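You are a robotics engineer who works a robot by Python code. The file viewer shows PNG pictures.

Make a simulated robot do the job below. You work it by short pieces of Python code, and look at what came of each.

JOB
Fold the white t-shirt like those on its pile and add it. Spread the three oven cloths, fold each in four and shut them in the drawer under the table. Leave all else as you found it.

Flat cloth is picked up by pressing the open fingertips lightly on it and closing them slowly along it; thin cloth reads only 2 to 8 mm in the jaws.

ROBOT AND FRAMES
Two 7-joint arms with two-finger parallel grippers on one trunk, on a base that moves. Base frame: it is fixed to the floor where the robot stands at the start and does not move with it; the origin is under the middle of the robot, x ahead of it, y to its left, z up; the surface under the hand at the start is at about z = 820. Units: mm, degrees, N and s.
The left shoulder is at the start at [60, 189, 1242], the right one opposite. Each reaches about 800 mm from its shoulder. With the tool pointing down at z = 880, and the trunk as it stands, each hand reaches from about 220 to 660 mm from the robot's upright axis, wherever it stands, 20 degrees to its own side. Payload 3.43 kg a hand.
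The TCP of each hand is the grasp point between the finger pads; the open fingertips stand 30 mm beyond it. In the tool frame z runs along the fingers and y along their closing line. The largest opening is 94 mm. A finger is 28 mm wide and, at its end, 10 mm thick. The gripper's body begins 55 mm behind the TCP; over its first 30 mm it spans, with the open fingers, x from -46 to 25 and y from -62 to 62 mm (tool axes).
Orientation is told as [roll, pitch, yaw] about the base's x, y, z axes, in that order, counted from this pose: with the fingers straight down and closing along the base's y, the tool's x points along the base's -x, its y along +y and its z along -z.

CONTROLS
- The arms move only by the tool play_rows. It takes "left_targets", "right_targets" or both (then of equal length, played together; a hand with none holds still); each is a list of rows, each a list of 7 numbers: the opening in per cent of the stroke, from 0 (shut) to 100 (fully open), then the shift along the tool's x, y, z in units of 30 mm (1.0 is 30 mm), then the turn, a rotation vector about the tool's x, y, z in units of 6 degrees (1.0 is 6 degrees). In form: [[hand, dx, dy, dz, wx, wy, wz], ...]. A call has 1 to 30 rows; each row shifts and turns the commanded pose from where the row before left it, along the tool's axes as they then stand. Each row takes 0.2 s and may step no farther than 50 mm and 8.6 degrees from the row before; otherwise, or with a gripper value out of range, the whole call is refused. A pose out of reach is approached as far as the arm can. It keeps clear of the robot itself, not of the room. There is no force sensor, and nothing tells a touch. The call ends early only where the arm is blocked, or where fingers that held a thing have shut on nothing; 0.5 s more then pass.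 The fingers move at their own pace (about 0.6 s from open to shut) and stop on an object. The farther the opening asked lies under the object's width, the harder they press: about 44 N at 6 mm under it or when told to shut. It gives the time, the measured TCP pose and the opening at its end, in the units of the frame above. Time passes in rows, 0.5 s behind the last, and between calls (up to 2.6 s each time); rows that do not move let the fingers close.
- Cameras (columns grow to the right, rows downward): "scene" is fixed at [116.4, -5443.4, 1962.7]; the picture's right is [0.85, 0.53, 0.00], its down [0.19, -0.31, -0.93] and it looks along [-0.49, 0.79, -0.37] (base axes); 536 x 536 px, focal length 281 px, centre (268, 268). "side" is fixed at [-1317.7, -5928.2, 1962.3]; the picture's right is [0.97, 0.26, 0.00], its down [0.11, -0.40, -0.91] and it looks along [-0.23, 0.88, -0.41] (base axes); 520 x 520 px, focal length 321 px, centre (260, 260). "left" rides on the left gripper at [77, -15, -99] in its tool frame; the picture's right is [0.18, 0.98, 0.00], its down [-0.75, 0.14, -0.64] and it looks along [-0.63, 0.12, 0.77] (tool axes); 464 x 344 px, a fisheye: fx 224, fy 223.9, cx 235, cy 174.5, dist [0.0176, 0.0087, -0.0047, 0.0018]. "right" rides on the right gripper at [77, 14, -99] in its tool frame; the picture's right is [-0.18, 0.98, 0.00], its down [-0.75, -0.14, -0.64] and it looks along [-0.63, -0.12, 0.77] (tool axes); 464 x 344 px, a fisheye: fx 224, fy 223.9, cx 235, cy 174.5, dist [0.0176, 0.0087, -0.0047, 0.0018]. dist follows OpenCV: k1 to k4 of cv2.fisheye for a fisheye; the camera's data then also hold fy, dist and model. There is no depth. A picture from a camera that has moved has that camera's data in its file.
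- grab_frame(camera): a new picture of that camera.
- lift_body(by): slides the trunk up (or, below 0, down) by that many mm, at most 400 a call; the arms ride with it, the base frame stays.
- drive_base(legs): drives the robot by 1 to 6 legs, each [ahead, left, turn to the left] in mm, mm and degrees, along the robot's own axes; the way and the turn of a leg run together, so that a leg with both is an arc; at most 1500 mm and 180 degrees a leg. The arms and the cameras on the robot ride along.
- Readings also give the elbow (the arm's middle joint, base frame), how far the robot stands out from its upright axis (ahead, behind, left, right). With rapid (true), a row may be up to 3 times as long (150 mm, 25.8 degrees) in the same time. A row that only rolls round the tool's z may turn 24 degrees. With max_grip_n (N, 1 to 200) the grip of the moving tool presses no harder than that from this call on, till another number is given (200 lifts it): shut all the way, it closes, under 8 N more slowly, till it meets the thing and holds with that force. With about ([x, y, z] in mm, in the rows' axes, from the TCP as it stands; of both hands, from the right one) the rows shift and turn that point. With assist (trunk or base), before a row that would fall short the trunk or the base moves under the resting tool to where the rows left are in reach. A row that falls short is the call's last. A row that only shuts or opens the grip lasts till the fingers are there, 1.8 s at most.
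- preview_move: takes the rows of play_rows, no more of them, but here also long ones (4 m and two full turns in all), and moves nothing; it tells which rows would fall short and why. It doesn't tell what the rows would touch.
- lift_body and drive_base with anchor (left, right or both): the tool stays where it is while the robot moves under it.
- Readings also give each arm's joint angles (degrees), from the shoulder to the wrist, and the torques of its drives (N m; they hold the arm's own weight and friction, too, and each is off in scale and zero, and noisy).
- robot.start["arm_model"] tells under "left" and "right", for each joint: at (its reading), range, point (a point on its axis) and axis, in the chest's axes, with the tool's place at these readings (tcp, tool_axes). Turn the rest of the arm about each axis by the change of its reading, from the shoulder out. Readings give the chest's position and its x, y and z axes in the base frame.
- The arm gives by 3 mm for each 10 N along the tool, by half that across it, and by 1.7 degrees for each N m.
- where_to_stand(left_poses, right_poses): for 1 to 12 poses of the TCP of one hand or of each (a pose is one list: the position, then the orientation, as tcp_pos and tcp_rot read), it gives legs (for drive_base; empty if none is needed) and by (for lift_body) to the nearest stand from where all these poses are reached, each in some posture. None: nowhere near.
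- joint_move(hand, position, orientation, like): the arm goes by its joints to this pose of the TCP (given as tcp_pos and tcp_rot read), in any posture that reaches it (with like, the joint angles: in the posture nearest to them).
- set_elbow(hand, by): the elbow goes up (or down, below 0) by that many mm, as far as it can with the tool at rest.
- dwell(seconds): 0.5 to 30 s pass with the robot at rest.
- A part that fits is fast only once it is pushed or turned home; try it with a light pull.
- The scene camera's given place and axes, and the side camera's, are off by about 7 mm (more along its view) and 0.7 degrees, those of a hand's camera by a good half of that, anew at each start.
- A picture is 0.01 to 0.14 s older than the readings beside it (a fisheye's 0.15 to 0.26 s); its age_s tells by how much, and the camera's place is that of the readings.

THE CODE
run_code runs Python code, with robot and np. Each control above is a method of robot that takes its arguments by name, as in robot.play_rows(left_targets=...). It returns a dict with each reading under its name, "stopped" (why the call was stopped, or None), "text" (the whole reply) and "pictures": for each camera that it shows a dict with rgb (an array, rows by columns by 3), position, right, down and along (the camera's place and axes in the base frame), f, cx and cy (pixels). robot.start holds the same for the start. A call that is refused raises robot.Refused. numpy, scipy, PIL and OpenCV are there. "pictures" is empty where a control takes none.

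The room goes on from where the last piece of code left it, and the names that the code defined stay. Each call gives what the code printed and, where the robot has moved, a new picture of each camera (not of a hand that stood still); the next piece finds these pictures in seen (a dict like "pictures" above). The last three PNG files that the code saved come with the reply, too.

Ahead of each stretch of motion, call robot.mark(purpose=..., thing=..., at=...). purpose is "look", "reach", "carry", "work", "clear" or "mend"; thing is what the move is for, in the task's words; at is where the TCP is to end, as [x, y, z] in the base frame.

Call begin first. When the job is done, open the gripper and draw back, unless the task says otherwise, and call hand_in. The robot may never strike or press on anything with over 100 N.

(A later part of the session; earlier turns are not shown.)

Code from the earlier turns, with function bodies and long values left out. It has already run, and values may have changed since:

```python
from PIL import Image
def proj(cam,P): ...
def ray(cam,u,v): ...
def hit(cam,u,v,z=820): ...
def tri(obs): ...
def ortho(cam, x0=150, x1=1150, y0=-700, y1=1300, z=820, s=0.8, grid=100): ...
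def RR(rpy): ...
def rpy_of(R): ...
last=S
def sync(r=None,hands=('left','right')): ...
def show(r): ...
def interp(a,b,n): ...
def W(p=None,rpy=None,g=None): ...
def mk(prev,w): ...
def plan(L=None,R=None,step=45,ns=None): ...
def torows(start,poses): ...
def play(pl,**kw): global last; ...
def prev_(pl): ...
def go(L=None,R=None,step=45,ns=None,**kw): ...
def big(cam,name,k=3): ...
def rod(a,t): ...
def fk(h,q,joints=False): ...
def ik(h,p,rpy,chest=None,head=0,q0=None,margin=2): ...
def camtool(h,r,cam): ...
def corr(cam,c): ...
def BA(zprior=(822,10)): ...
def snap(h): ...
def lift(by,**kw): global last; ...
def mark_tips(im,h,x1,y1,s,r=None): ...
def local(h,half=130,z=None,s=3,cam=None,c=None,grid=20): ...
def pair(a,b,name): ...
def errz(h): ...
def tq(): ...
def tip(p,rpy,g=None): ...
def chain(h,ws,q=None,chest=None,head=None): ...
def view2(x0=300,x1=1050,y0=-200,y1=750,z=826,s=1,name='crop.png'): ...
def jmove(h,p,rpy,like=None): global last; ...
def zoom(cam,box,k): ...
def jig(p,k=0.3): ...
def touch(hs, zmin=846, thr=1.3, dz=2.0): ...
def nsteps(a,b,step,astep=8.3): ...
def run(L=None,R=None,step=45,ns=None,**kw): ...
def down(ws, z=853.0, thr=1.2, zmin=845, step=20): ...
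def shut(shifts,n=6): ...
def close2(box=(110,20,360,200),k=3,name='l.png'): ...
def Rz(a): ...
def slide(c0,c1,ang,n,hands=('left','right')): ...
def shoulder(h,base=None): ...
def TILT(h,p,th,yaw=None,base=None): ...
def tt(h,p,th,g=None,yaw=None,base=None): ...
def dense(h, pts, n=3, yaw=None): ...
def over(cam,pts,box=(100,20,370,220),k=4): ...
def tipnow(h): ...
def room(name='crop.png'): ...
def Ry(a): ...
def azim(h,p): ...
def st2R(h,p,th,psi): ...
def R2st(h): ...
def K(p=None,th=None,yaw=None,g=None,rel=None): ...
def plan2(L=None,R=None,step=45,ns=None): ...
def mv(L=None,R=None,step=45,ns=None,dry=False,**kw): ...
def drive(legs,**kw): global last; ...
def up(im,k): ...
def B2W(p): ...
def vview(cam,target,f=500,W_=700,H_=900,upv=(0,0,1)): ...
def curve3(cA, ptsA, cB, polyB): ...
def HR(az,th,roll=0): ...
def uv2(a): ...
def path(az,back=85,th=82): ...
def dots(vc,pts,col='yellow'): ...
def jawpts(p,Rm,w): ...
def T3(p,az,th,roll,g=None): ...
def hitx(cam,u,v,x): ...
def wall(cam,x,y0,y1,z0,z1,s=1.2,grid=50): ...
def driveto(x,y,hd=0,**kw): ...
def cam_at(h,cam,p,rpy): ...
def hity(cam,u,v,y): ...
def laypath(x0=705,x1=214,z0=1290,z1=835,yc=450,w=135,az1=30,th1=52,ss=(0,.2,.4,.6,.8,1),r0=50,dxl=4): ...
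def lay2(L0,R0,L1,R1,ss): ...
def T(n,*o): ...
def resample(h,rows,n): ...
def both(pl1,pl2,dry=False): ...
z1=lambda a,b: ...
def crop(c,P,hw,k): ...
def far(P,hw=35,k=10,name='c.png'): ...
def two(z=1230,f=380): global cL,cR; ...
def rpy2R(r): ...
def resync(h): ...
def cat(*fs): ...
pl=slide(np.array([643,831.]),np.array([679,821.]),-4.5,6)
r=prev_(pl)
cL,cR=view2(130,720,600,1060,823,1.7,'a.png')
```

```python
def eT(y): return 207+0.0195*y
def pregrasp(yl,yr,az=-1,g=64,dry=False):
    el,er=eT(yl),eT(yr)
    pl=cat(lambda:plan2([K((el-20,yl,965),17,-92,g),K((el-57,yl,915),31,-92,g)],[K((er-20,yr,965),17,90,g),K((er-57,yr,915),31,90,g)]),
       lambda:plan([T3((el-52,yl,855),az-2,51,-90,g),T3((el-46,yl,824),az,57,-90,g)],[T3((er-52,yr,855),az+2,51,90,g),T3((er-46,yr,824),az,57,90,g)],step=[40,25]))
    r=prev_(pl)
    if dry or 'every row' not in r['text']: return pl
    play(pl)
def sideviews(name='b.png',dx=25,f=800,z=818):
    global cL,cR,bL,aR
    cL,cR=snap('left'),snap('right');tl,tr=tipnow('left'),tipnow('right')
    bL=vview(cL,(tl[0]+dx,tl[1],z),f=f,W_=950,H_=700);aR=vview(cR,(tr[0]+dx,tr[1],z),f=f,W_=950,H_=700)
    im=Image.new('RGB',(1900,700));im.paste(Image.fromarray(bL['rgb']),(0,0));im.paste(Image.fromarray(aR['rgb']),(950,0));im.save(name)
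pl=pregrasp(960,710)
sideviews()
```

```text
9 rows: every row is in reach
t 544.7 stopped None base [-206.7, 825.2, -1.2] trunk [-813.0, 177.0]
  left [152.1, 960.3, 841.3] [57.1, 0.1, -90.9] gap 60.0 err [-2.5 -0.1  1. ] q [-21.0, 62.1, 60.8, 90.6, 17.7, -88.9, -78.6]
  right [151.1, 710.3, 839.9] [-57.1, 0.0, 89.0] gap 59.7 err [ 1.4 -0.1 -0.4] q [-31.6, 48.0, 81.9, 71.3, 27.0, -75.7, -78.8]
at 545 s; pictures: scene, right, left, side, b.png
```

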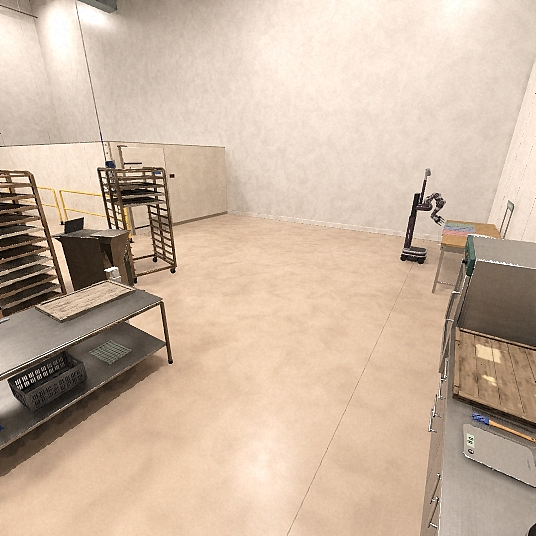

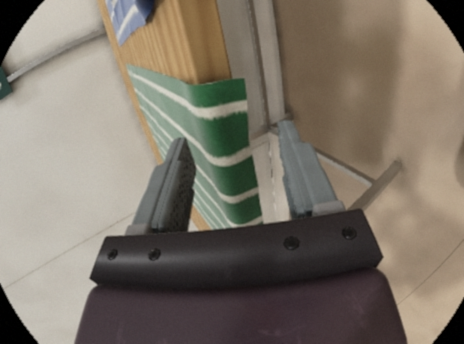

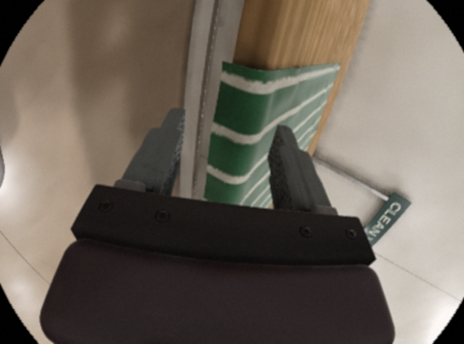

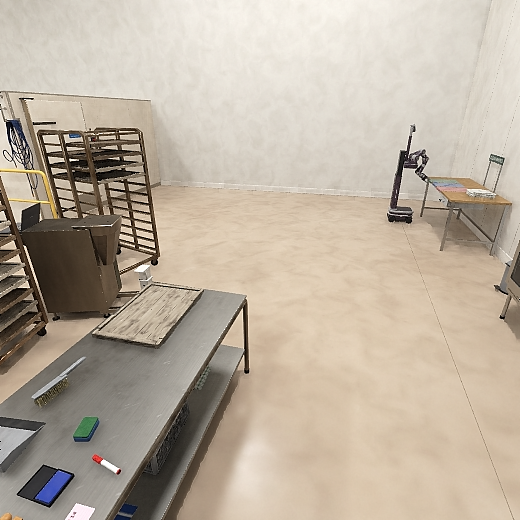

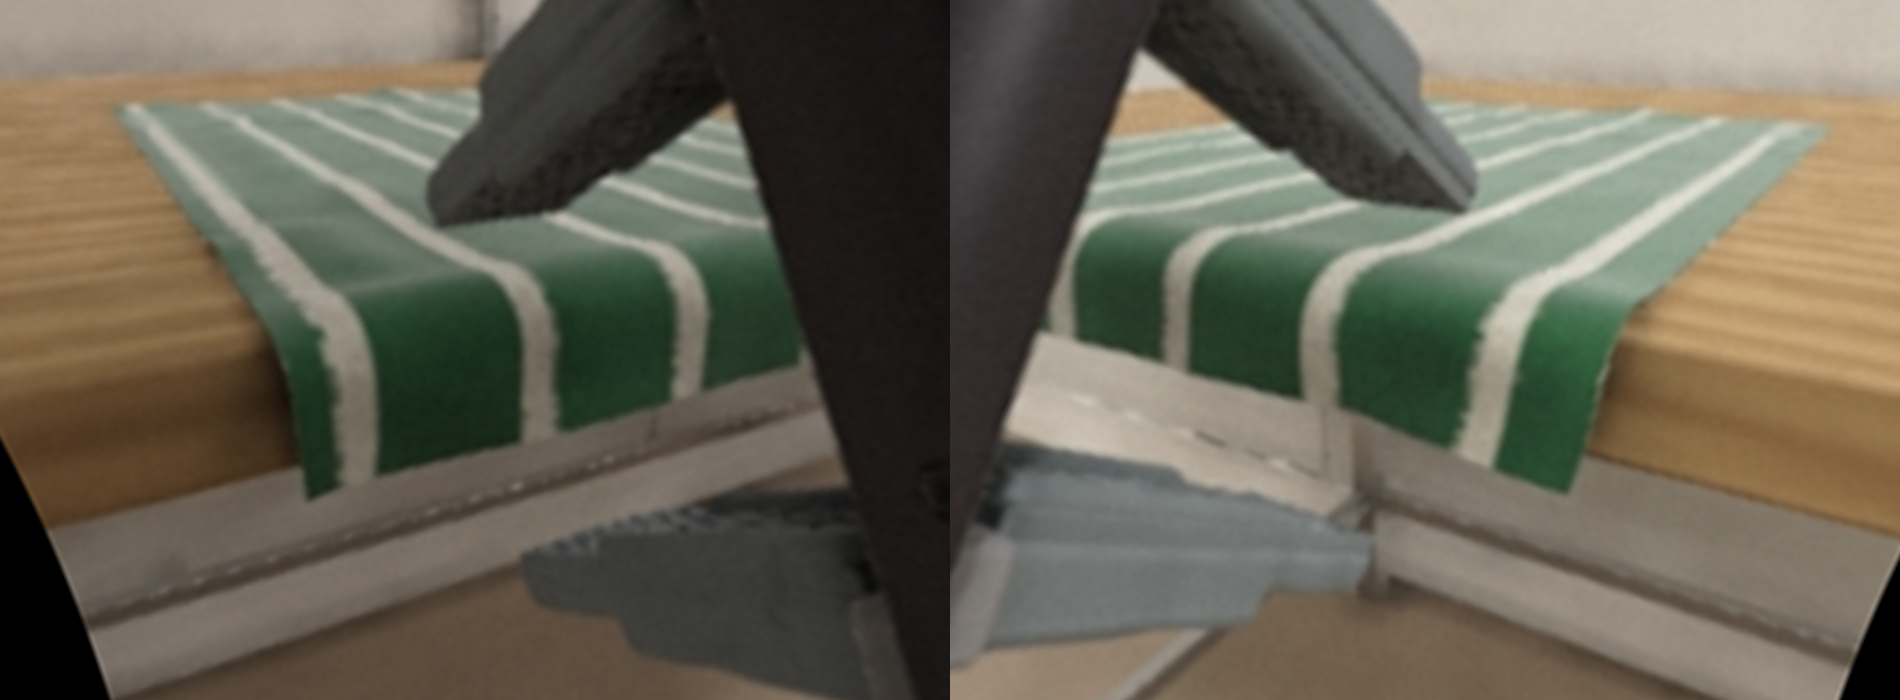

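```python
print('L hem',hity(bL,307,498,999),'R hem',hity(aR,617,493,671))
print('L edge top',hit(bL,120,368,821),hit(bL,240,335,821),'R edge top',hit(aR,700,340,821),hit(aR,900,385,821))
print('L under',[np.round(hitx(bL,*p,227)) for p in[(100,515),(280,470)]],'R',[np.round(hitx(aR,*p,220)) for p in[(660,462),(900,525)]])
print('L side',[np.round(hity(bL,*p,999)) for p in[(205,235),(240,285),(270,330),(288,380),(298,440)]])
print('R side',[np.round(hity(aR,*p,671)) for p in[(765,240),(720,280),(688,305),(662,360),(640,430)]])
```

```text
L hem [209.08824126 999.         789.48190107] R hem [182.31950673 671.         803.51400456]
L edge top [ 224.31356311 1029.89099048  821.        ] [ 230.5204455  1004.67347606  821.        ] R edge top [221.06535269 667.64483926 821.        ] [215.08026103 629.63874906 821.        ]
L under [array([ 227., 1039.,  787.]), array([ 227., 1000.,  787.])] R [array([220., 673., 791.]), array([220., 625., 790.])]
L side [array([292., 999., 828.]), array([252., 999., 825.]), array([226., 999., 823.]), array([215., 999., 815.]), array([212., 999., 802.])]
R side [array([311., 671., 824.]), array([251., 671., 826.]), array([222., 671., 828.]), array([205., 671., 821.]), array([194., 671., 811.])]
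at 545 s; pictures: none, as the robot has not moved
```

```python
def LT(h,y,dx,z,th,w,az=-1,e=None):
    # pose from the lower fingertip: dx from the table edge, height z, opening w in mm
    Rm=HR(az,th,-90 if h=='left' else 90);n=Rm[:,1]*np.sign(Rm[2,1])
    p=np.array([(eT(y) if e is None else e)+dx,y,z])+n*w/2
    return tip(p,Rm,w/0.94)
def LT2(yl,yr,seq,**kw): return dict(L=[LT('left',yl,*s,**kw) for s in seq],R=[LT('right',yr,*s,**kw) for s in seq])
kw=LT2(960,710,[(-42,783,70,60),(-22,780,74,60),(-7,781,74,60)])
chain('left',kw['L']);chain('right',kw['R'])
run(**kw,step=[25,20,12])
sideviews(dx=0,f=1100,z=808)
```

```text
left [166. 960. 821.] [ 70.  -0. -91.] 0.0 [ -21.   76.   60.   76.   20. -100.  -79.]
left [183. 960. 817.] [ 74.  -0. -91.] 0.0 [ -19.   80.   58.   71.   19. -101.  -81.]
left [198. 960. 818.] [ 74.  -0. -91.] 0.0 [-17.  79.  57.  71.  17. -99. -82.]
right [161. 710. 821.] [-70.  -0.  89.] 0.0 [-34.  65.  79.  57.  32. -87. -79.]
right [178. 710. 817.] [-74.   0.  89.] 0.0 [-32.  70.  76.  52.  30. -90. -81.]
right [193. 710. 818.] [-74.   0.  89.] 0.0 [-29.  70.  75.  52.  28. -88. -82.]
5 rows: every row is in reach
t 546.9 stopped None base [-206.7, 825.2, -1.2] trunk [-813.0, 177.0]
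  left [196.9, 960.2, 818.0] [74.3, 0.0, -90.9] gap 60.0 err [-1.3 -0.2 -0.1] q [-18.1, 78.5, 57.5, 70.2, 17.9, -99.3, -81.9]
  right [193.5, 710.4, 817.8] [-74.2, 0.1, 89.0] gap 59.7 err [ 0.2  0.  -0.3] q [-28.9, 69.4, 76.4, 50.2, 27.6, -88.5, -82.5]
at 547 s; pictures: scene, right, left, side, b.png
```

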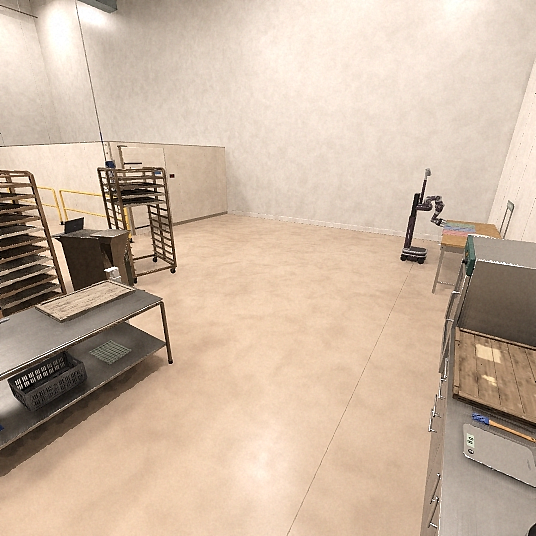

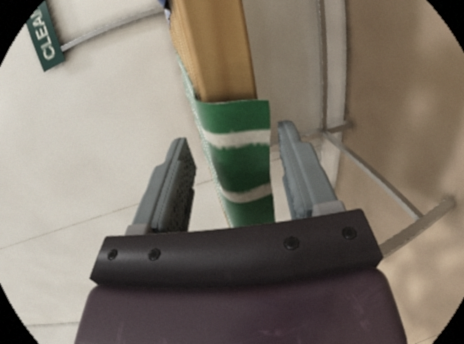

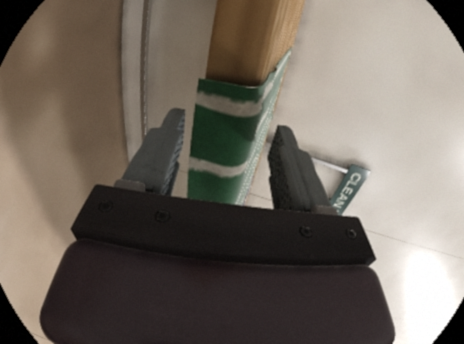

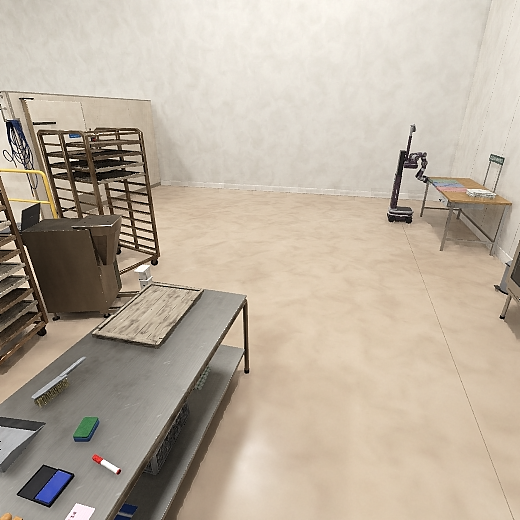

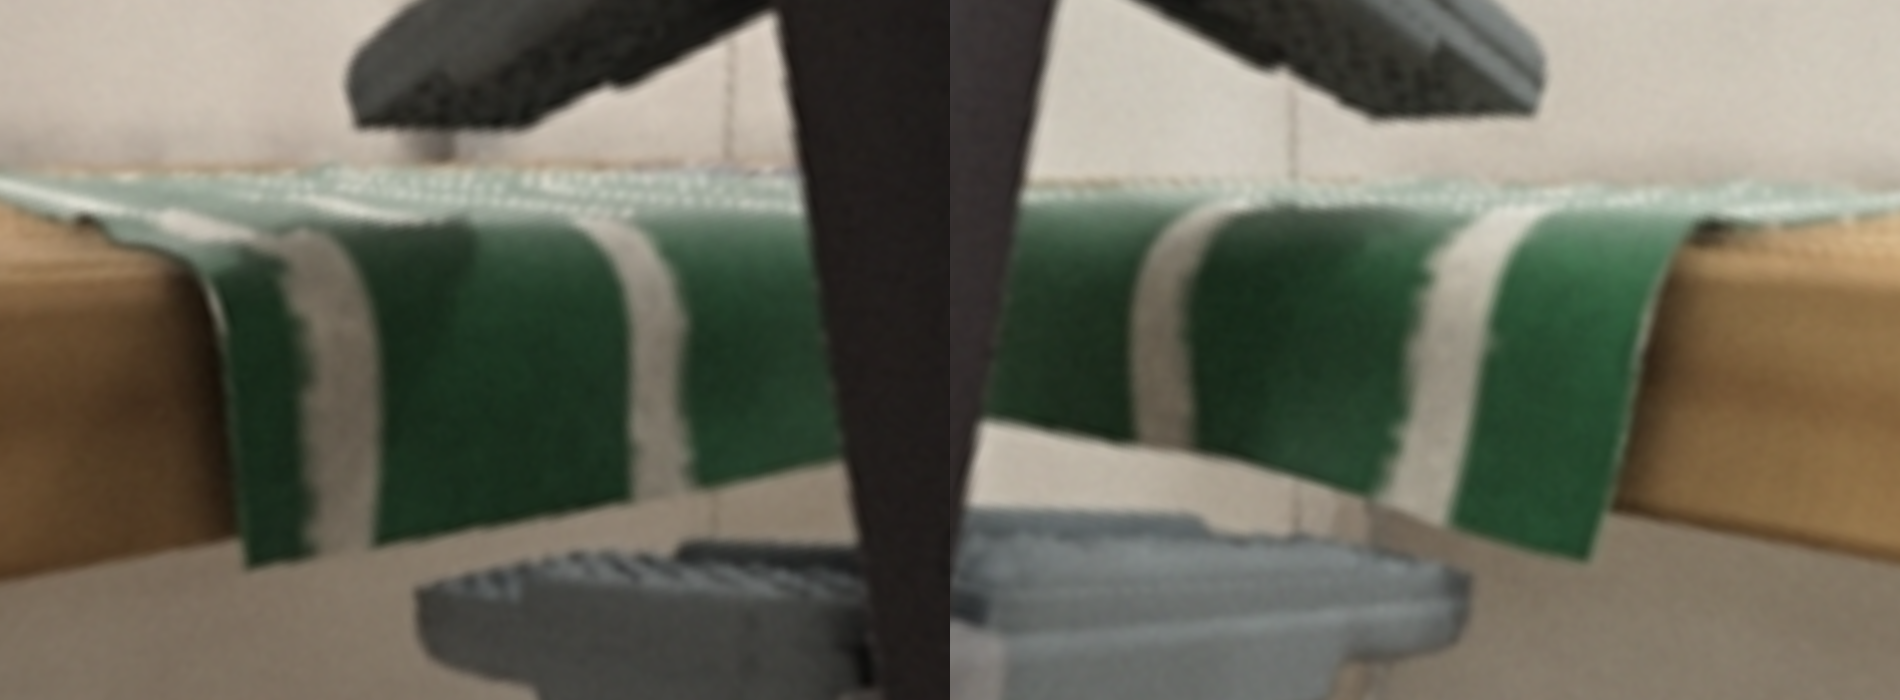

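```python
def campos(h,cam,p,rpy):
    o=rpy2R(last[h+'_tcp_rot']).T@(cam['position']-np.array(last[h+'_tcp_pos']));return np.array(p)+rpy2R(rpy)@o
def tri2(rs):
    A=np.zeros((3,3));b_=np.zeros(3)
    for o,d in rs:
        d=d/np.linalg.norm(d);M=np.eye(3)-np.outer(d,d);A+=M;b_+=M@o
    return np.linalg.solve(A,b_)
oL=campos('left',cL,[152.1,960.3,841.3],[57.1,.1,-90.9]);oR=campos('right',cR,[151.1,710.3,839.9],[-57.1,0,89])
print(tri2([(oL,np.array([209.09,999,789.48])-oL),(bL['position'],ray(bL,247,572))]))
print(tri2([(oR,np.array([182.32,671,803.51])-oR),(aR['position'],ray(aR,640,562))]))
print('L edge',[np.round(hit(bL,*p,821),1) for p in[(20,287),(150,268)]],'R edge',[np.round(hit(aR,*p,821),1) for p in[(760,262),(930,268)]])
print('L under',[np.round(hit(bL,*p,790),1) for p in[(10,575),(225,538)]],'R',[np.round(hit(aR,*p,790),1) for p in[(675,513),(930,557)]])
print(bL['position'],aR['position'])
```

```text
[209.34397703 999.26235992 789.48765032]
[207.48043762 678.98714159 787.79192827]
L edge [array([ 221.7, 1018.9,  821. ]), array([ 234.2, 1002. ,  821. ])] R edge [array([226.8, 672.3, 821. ]), array([226.3, 653. , 821. ])]
L under [array([ 220.8, 1022.2,  790. ]), array([220.1, 998.5, 790. ])] R [array([220.6, 680. , 790. ]), array([219.3, 650.1, 790. ])]
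[  98.2674546  1037.01541929  834.91359229] [ 94.73483695 632.87348619 829.53907633]
at 547 s; pictures: none, as the robot has not moved
```

```python
def eT(y): return 211.5+0.012*y
kw=LT2(960,712,[(0,781,74,60),(-1,785,74,60),(-8,789.5,74,60),(-14.5,796,74,60),(-20,807,74,60)])
run(**kw,step=14)
sideviews(dx=-10,f=1100,z=815)
```

```text
5 rows: every row is in reach
t 548.4 stopped None base [-206.7, 825.2, -1.2] trunk [-813.0, 177.0]
  left [181.8, 959.9, 844.0] [74.2, 0.0, -90.9] gap 60.0 err [-0.7 -0.5 -0.1] q [-20.3, 72.3, 61.0, 76.3, 20.1, -102.2, -79.8]
  right [178.9, 711.5, 844.0] [-74.1, 0.1, 89.0] gap 59.7 err [-0.6 -0.9 -0.1] q [-31.7, 61.5, 80.6, 56.7, 30.2, -90.3, -80.4]
at 548 s; pictures: scene, right, left, side, b.png
```

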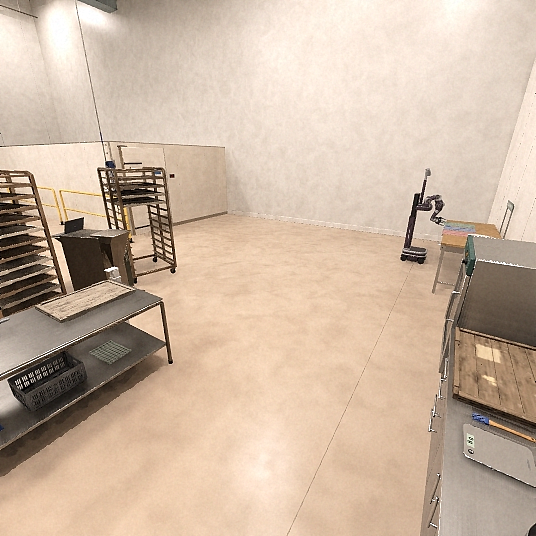

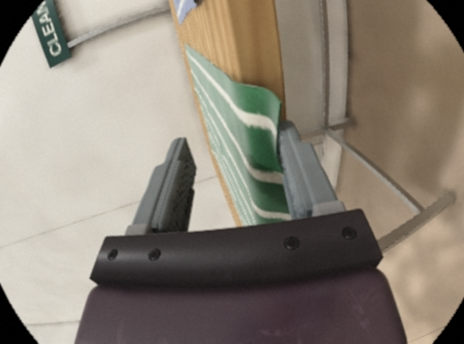

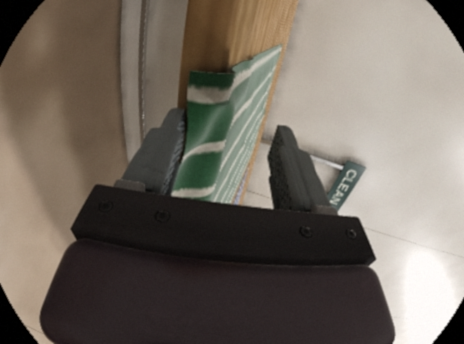

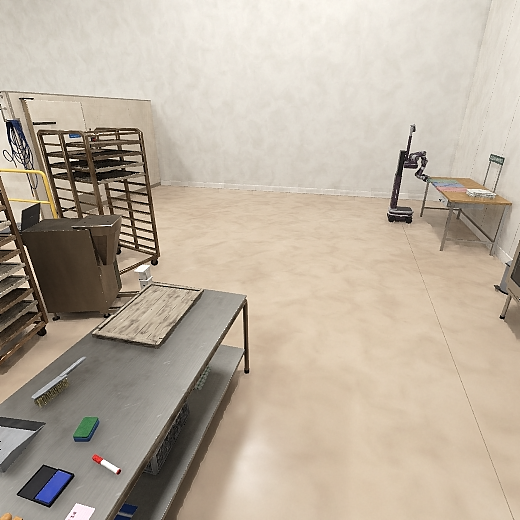

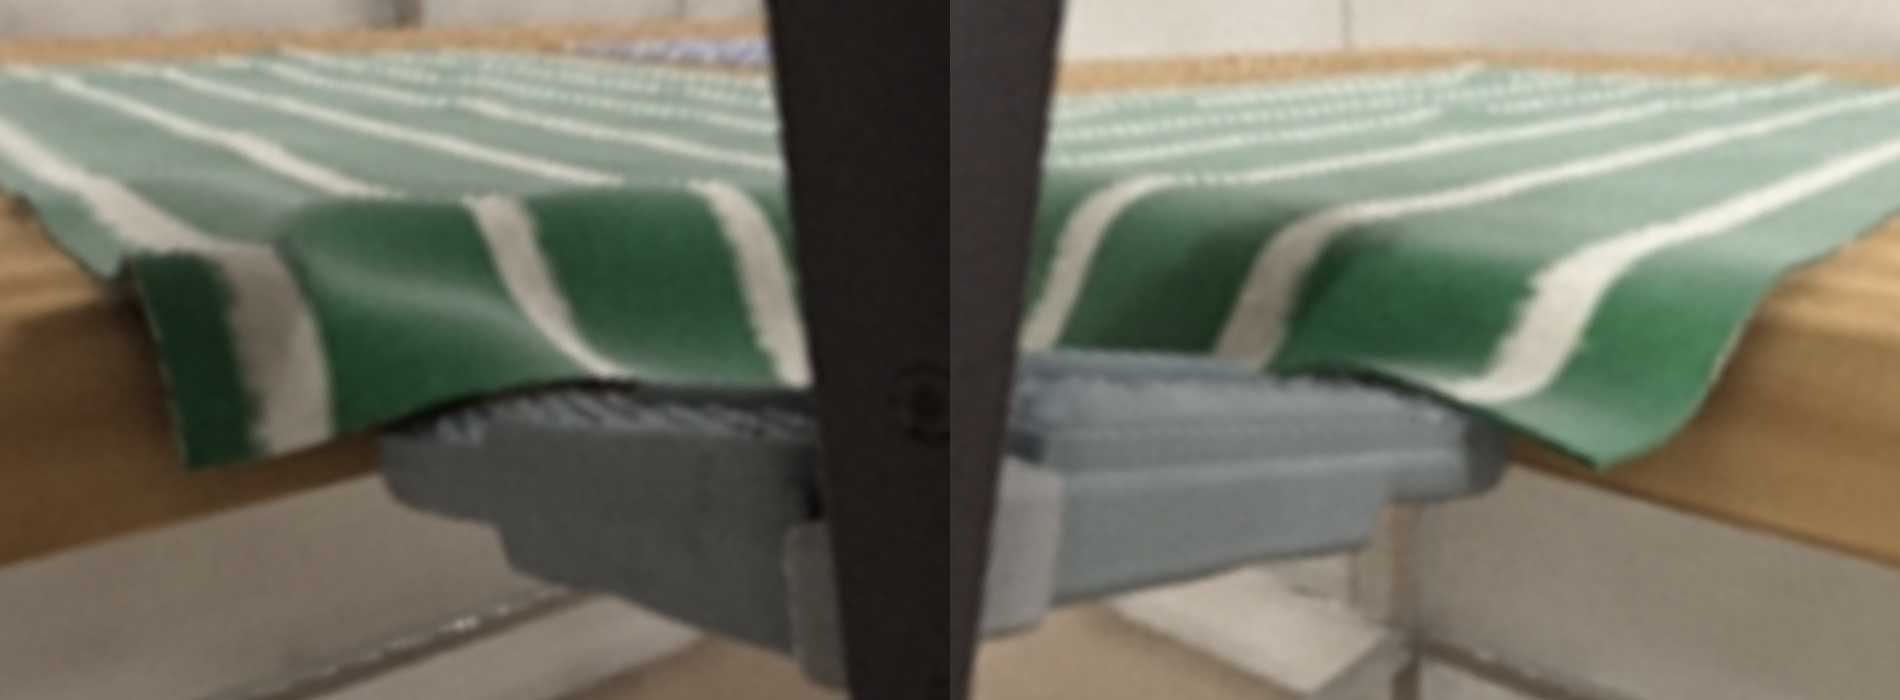

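```python
kw=LT2(960,712,[(-17,814,74,52),(-13,818,73,30),(-12,821,72,0)])
run(**kw,ns=[1,2,3])
sideviews(dx=-10,f=1100,z=820)
```

```text
6 rows: every row is in reach
t 550.2 stopped None base [-206.7, 825.2, -1.2] trunk [-813.0, 177.0]
  left [181.7, 960.6, 830.3] [72.2, -0.3, -90.8] gap 1.9 err [-0.8  0.1  0. ] q [-19.7, 74.1, 60.1, 75.0, 19.2, -99.9, -80.0]
  right [179.6, 712.3, 830.0] [-72.0, -0.1, 88.9] gap 1.9 err [ 0.1 -0.2 -0.3] q [-31.3, 63.6, 79.2, 55.5, 29.6, -87.9, -80.5]
at 550 s; pictures: scene, right, left, side, b.png
```

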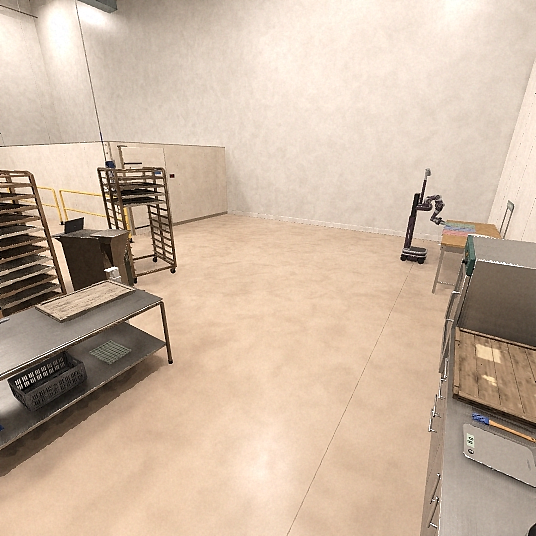

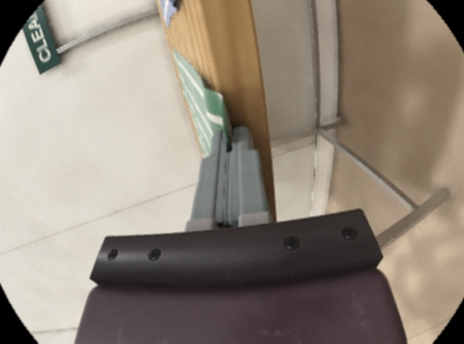

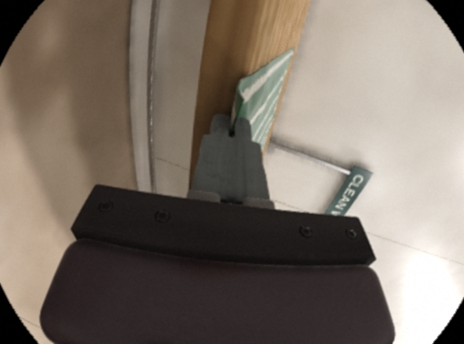

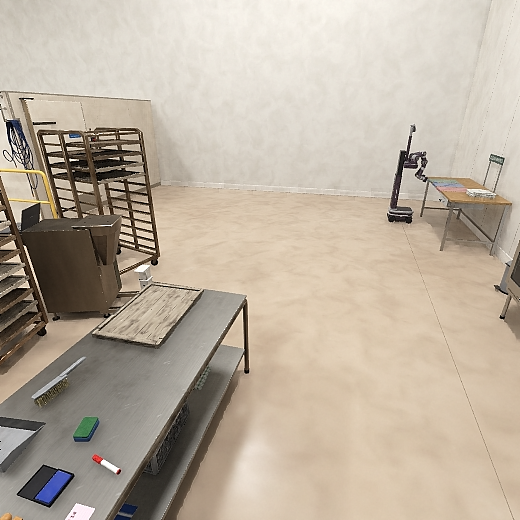

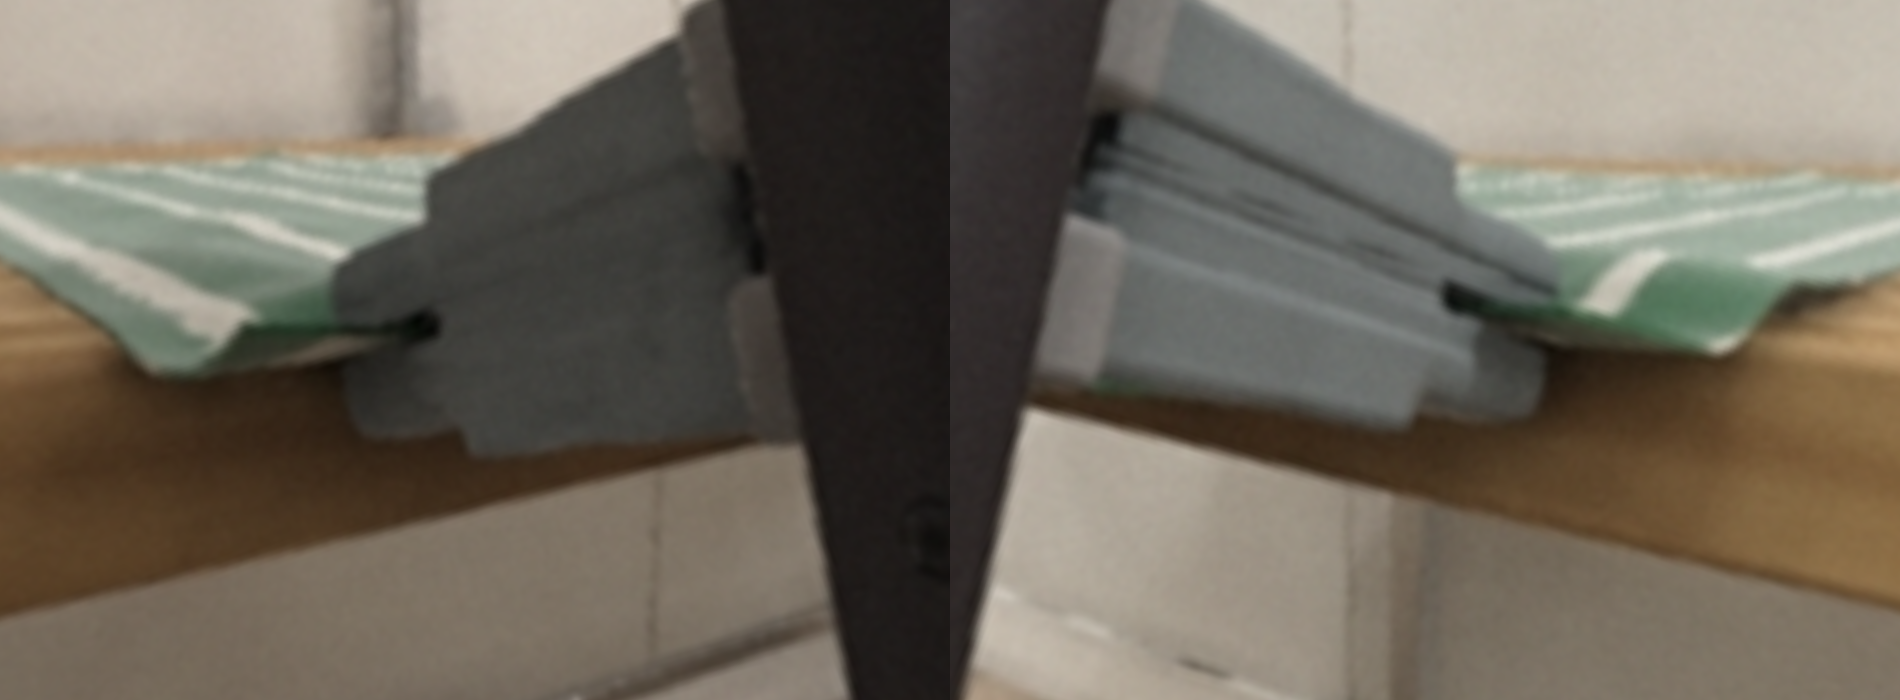

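```python
robot.mark(purpose='work',thing='green oven cloth',at=[662,822,866])
yl,yr=960.4,712.4
pl=cat(lambda:plan([T3((216,yl,838),-1,62,-90),T3((238,yl-1,868),-3,46,-90)],[T3((213,yr,838),-1,62,90),T3((235,yr-1,868),1,46,90)],step=30),
   lambda:plan2([K((277,yl-2,917),24,-91),K((313,yl-3,960),4,-91)],[K((274,yr-2,917),24,89),K((310,yr-3,960),4,89)]))
r=prev_(pl);assert 'every row' in r['text'];play(pl)
driveto(74,815,-1.2)
print(tipnow('left'),tipnow('right'))
mv(L=[K((628,947,912),2,-91),K((652,946,865),0,-91)],R=[K((624,699,912),2,89),K((648,698,865),0,89)],step=30)
cL,cR=view2(420,730,610,1040,824,2.2,'a.png')
sideviews(dx=0,f=700,z=835)
```

```text
10 rows: every row is in reach
t 552.8 stopped None base [-206.7, 825.2, -1.2] trunk [-813.0, 177.0]
  left [309.2, 957.1, 990.4] [4.2, -0.4, -91.1] gap 1.9 err [-1.7 -0.6  0.5] q [-6.0, 43.2, 17.0, 86.6, -0.1, 28.9, -83.8]
  right [307.1, 708.7, 990.1] [-4.3, -0.6, 89.1] gap 1.9 err [-0.8 -0.4  0.2] q [-10.2, 35.8, 34.8, 71.3, -0.4, 33.6, -79.7]
t 555.8 stopped None base [82.2, 819.9, -1.3] trunk [-811.0, 179.0]
  left [598.6, 946.6, 989.9] [4.2, -0.4, -91.2] gap 1.9 err [0. 0. 0.] q [-6.0, 43.2, 17.0, 86.6, -0.1, 28.8, -83.9]
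  right [596.2, 698.2, 989.9] [-4.0, -0.8, 89.0] gap 1.9 err [0. 0. 0.] q [-10.1, 36.0, 34.7, 71.2, 0.1, 34.0, -80.1]
[600.79228969 946.3451569  959.9812948 ] [598.29966789 698.58125889 959.97599565]
4 rows: every row is in reach
t 557.8 stopped None base [82.1, 819.9, -1.3] trunk [-811.0, 179.0]
  left [653.2, 946.4, 895.2] [0.2, 0.0, -90.9] gap 1.9 err [1.2 0.4 0.2] q [-5.2, 69.2, 10.5, 61.0, -0.1, 38.9, -84.4]
  right [649.3, 698.1, 895.1] [-0.1, -0.2, 89.0] gap 1.9 err [1.3 0.1 0.1] q [-9.2, 65.2, 23.7, 47.3, 0.3, 43.6, -81.2]
at 558 s; pictures: scene, right, left, side, a.png, b.png
```

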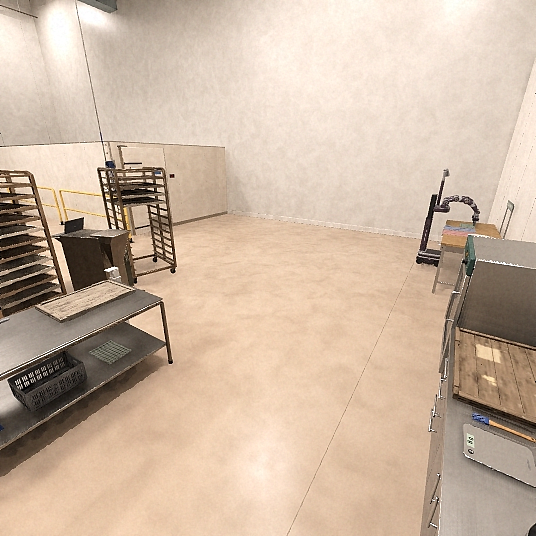

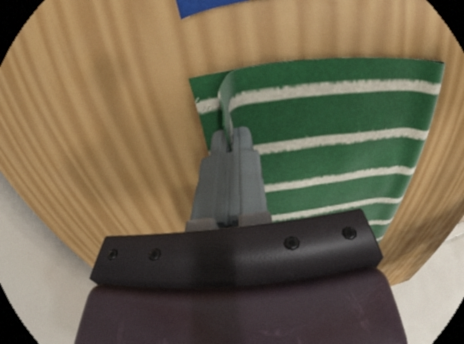

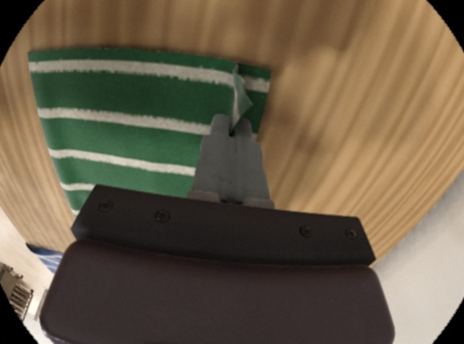

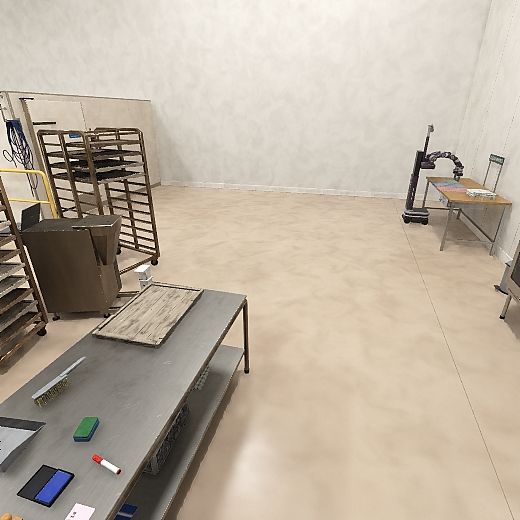

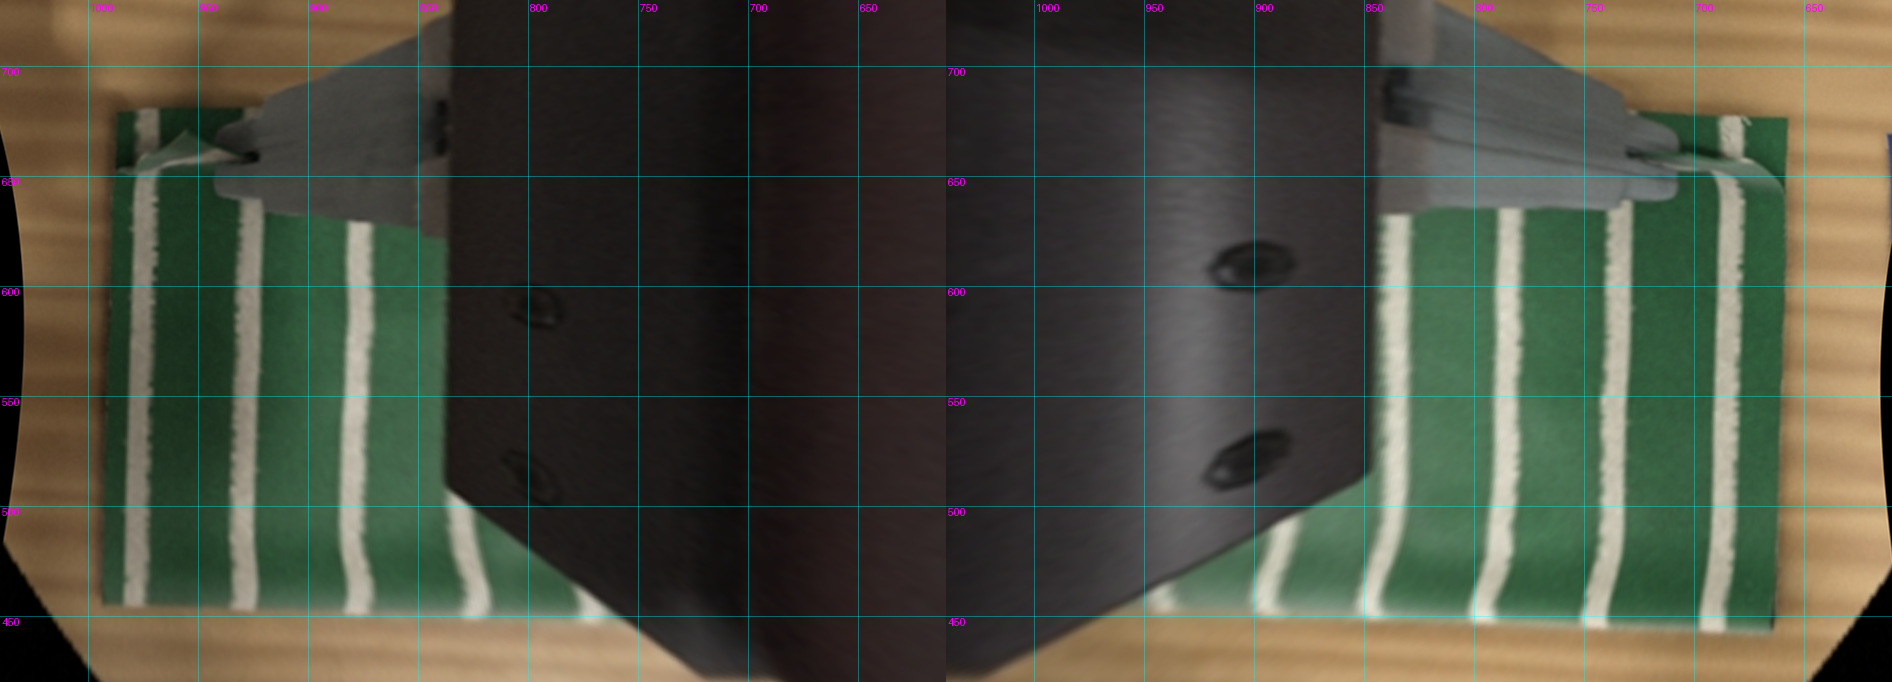

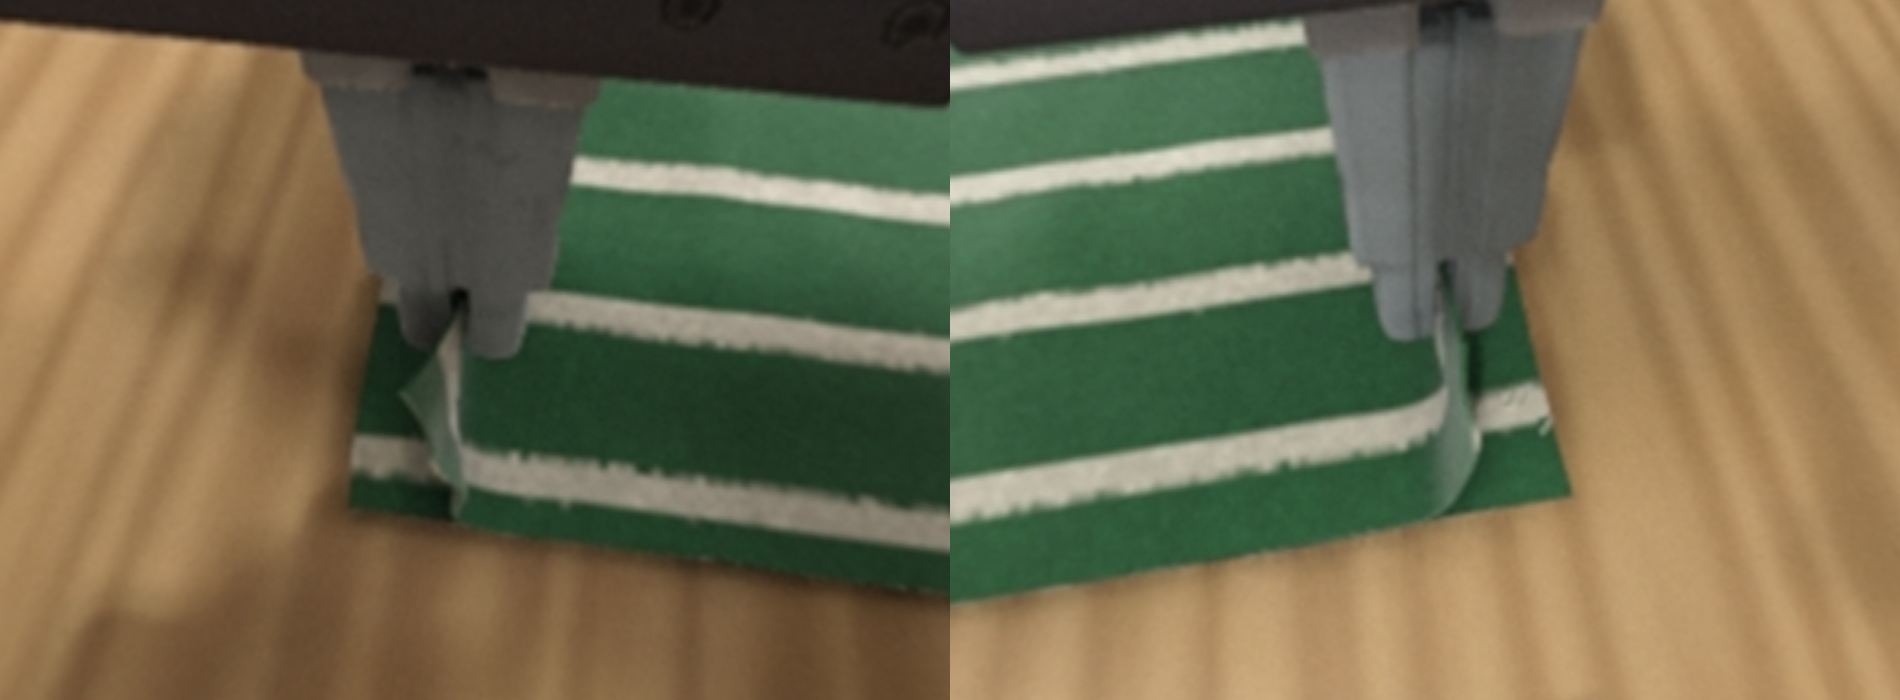

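```python
robot.mark(purpose='mend',thing='green oven cloth',at=[630,822,893])
pts=[(598,918),(545,978),(490,1018),(548,961),(597,904),(629,864)]
mv(L=[K((x+2,946.5+(652-x)*.025,z),0,-91) for x,z in pts],R=[K((x-2,698.5+(652-x)*.025,z),0,89) for x,z in pts],step=[42,42,38,38,35,28])
cL,cR=view2(400,730,610,1040,824,2.2,'a.png')
sideviews(dx=0,f=700,z=835)
```

```text
14 rows: every row is in reach
t 561.1 stopped None base [82.1, 819.9, -1.3] trunk [-811.0, 179.0]
  left [631.1, 947.4, 894.3] [0.3, 0.0, -90.9] gap 1.9 err [0.1 0.3 0.3] q [-5.4, 64.1, 15.1, 66.1, -0.1, 34.2, -84.2]
  right [626.4, 699.4, 894.8] [-0.2, 0.0, 88.9] gap 1.9 err [-0.6  0.3  0.8] q [-9.8, 59.7, 28.3, 53.0, 0.0, 38.7, -80.4]
at 561 s; pictures: scene, right, left, side, a.png, b.png
```

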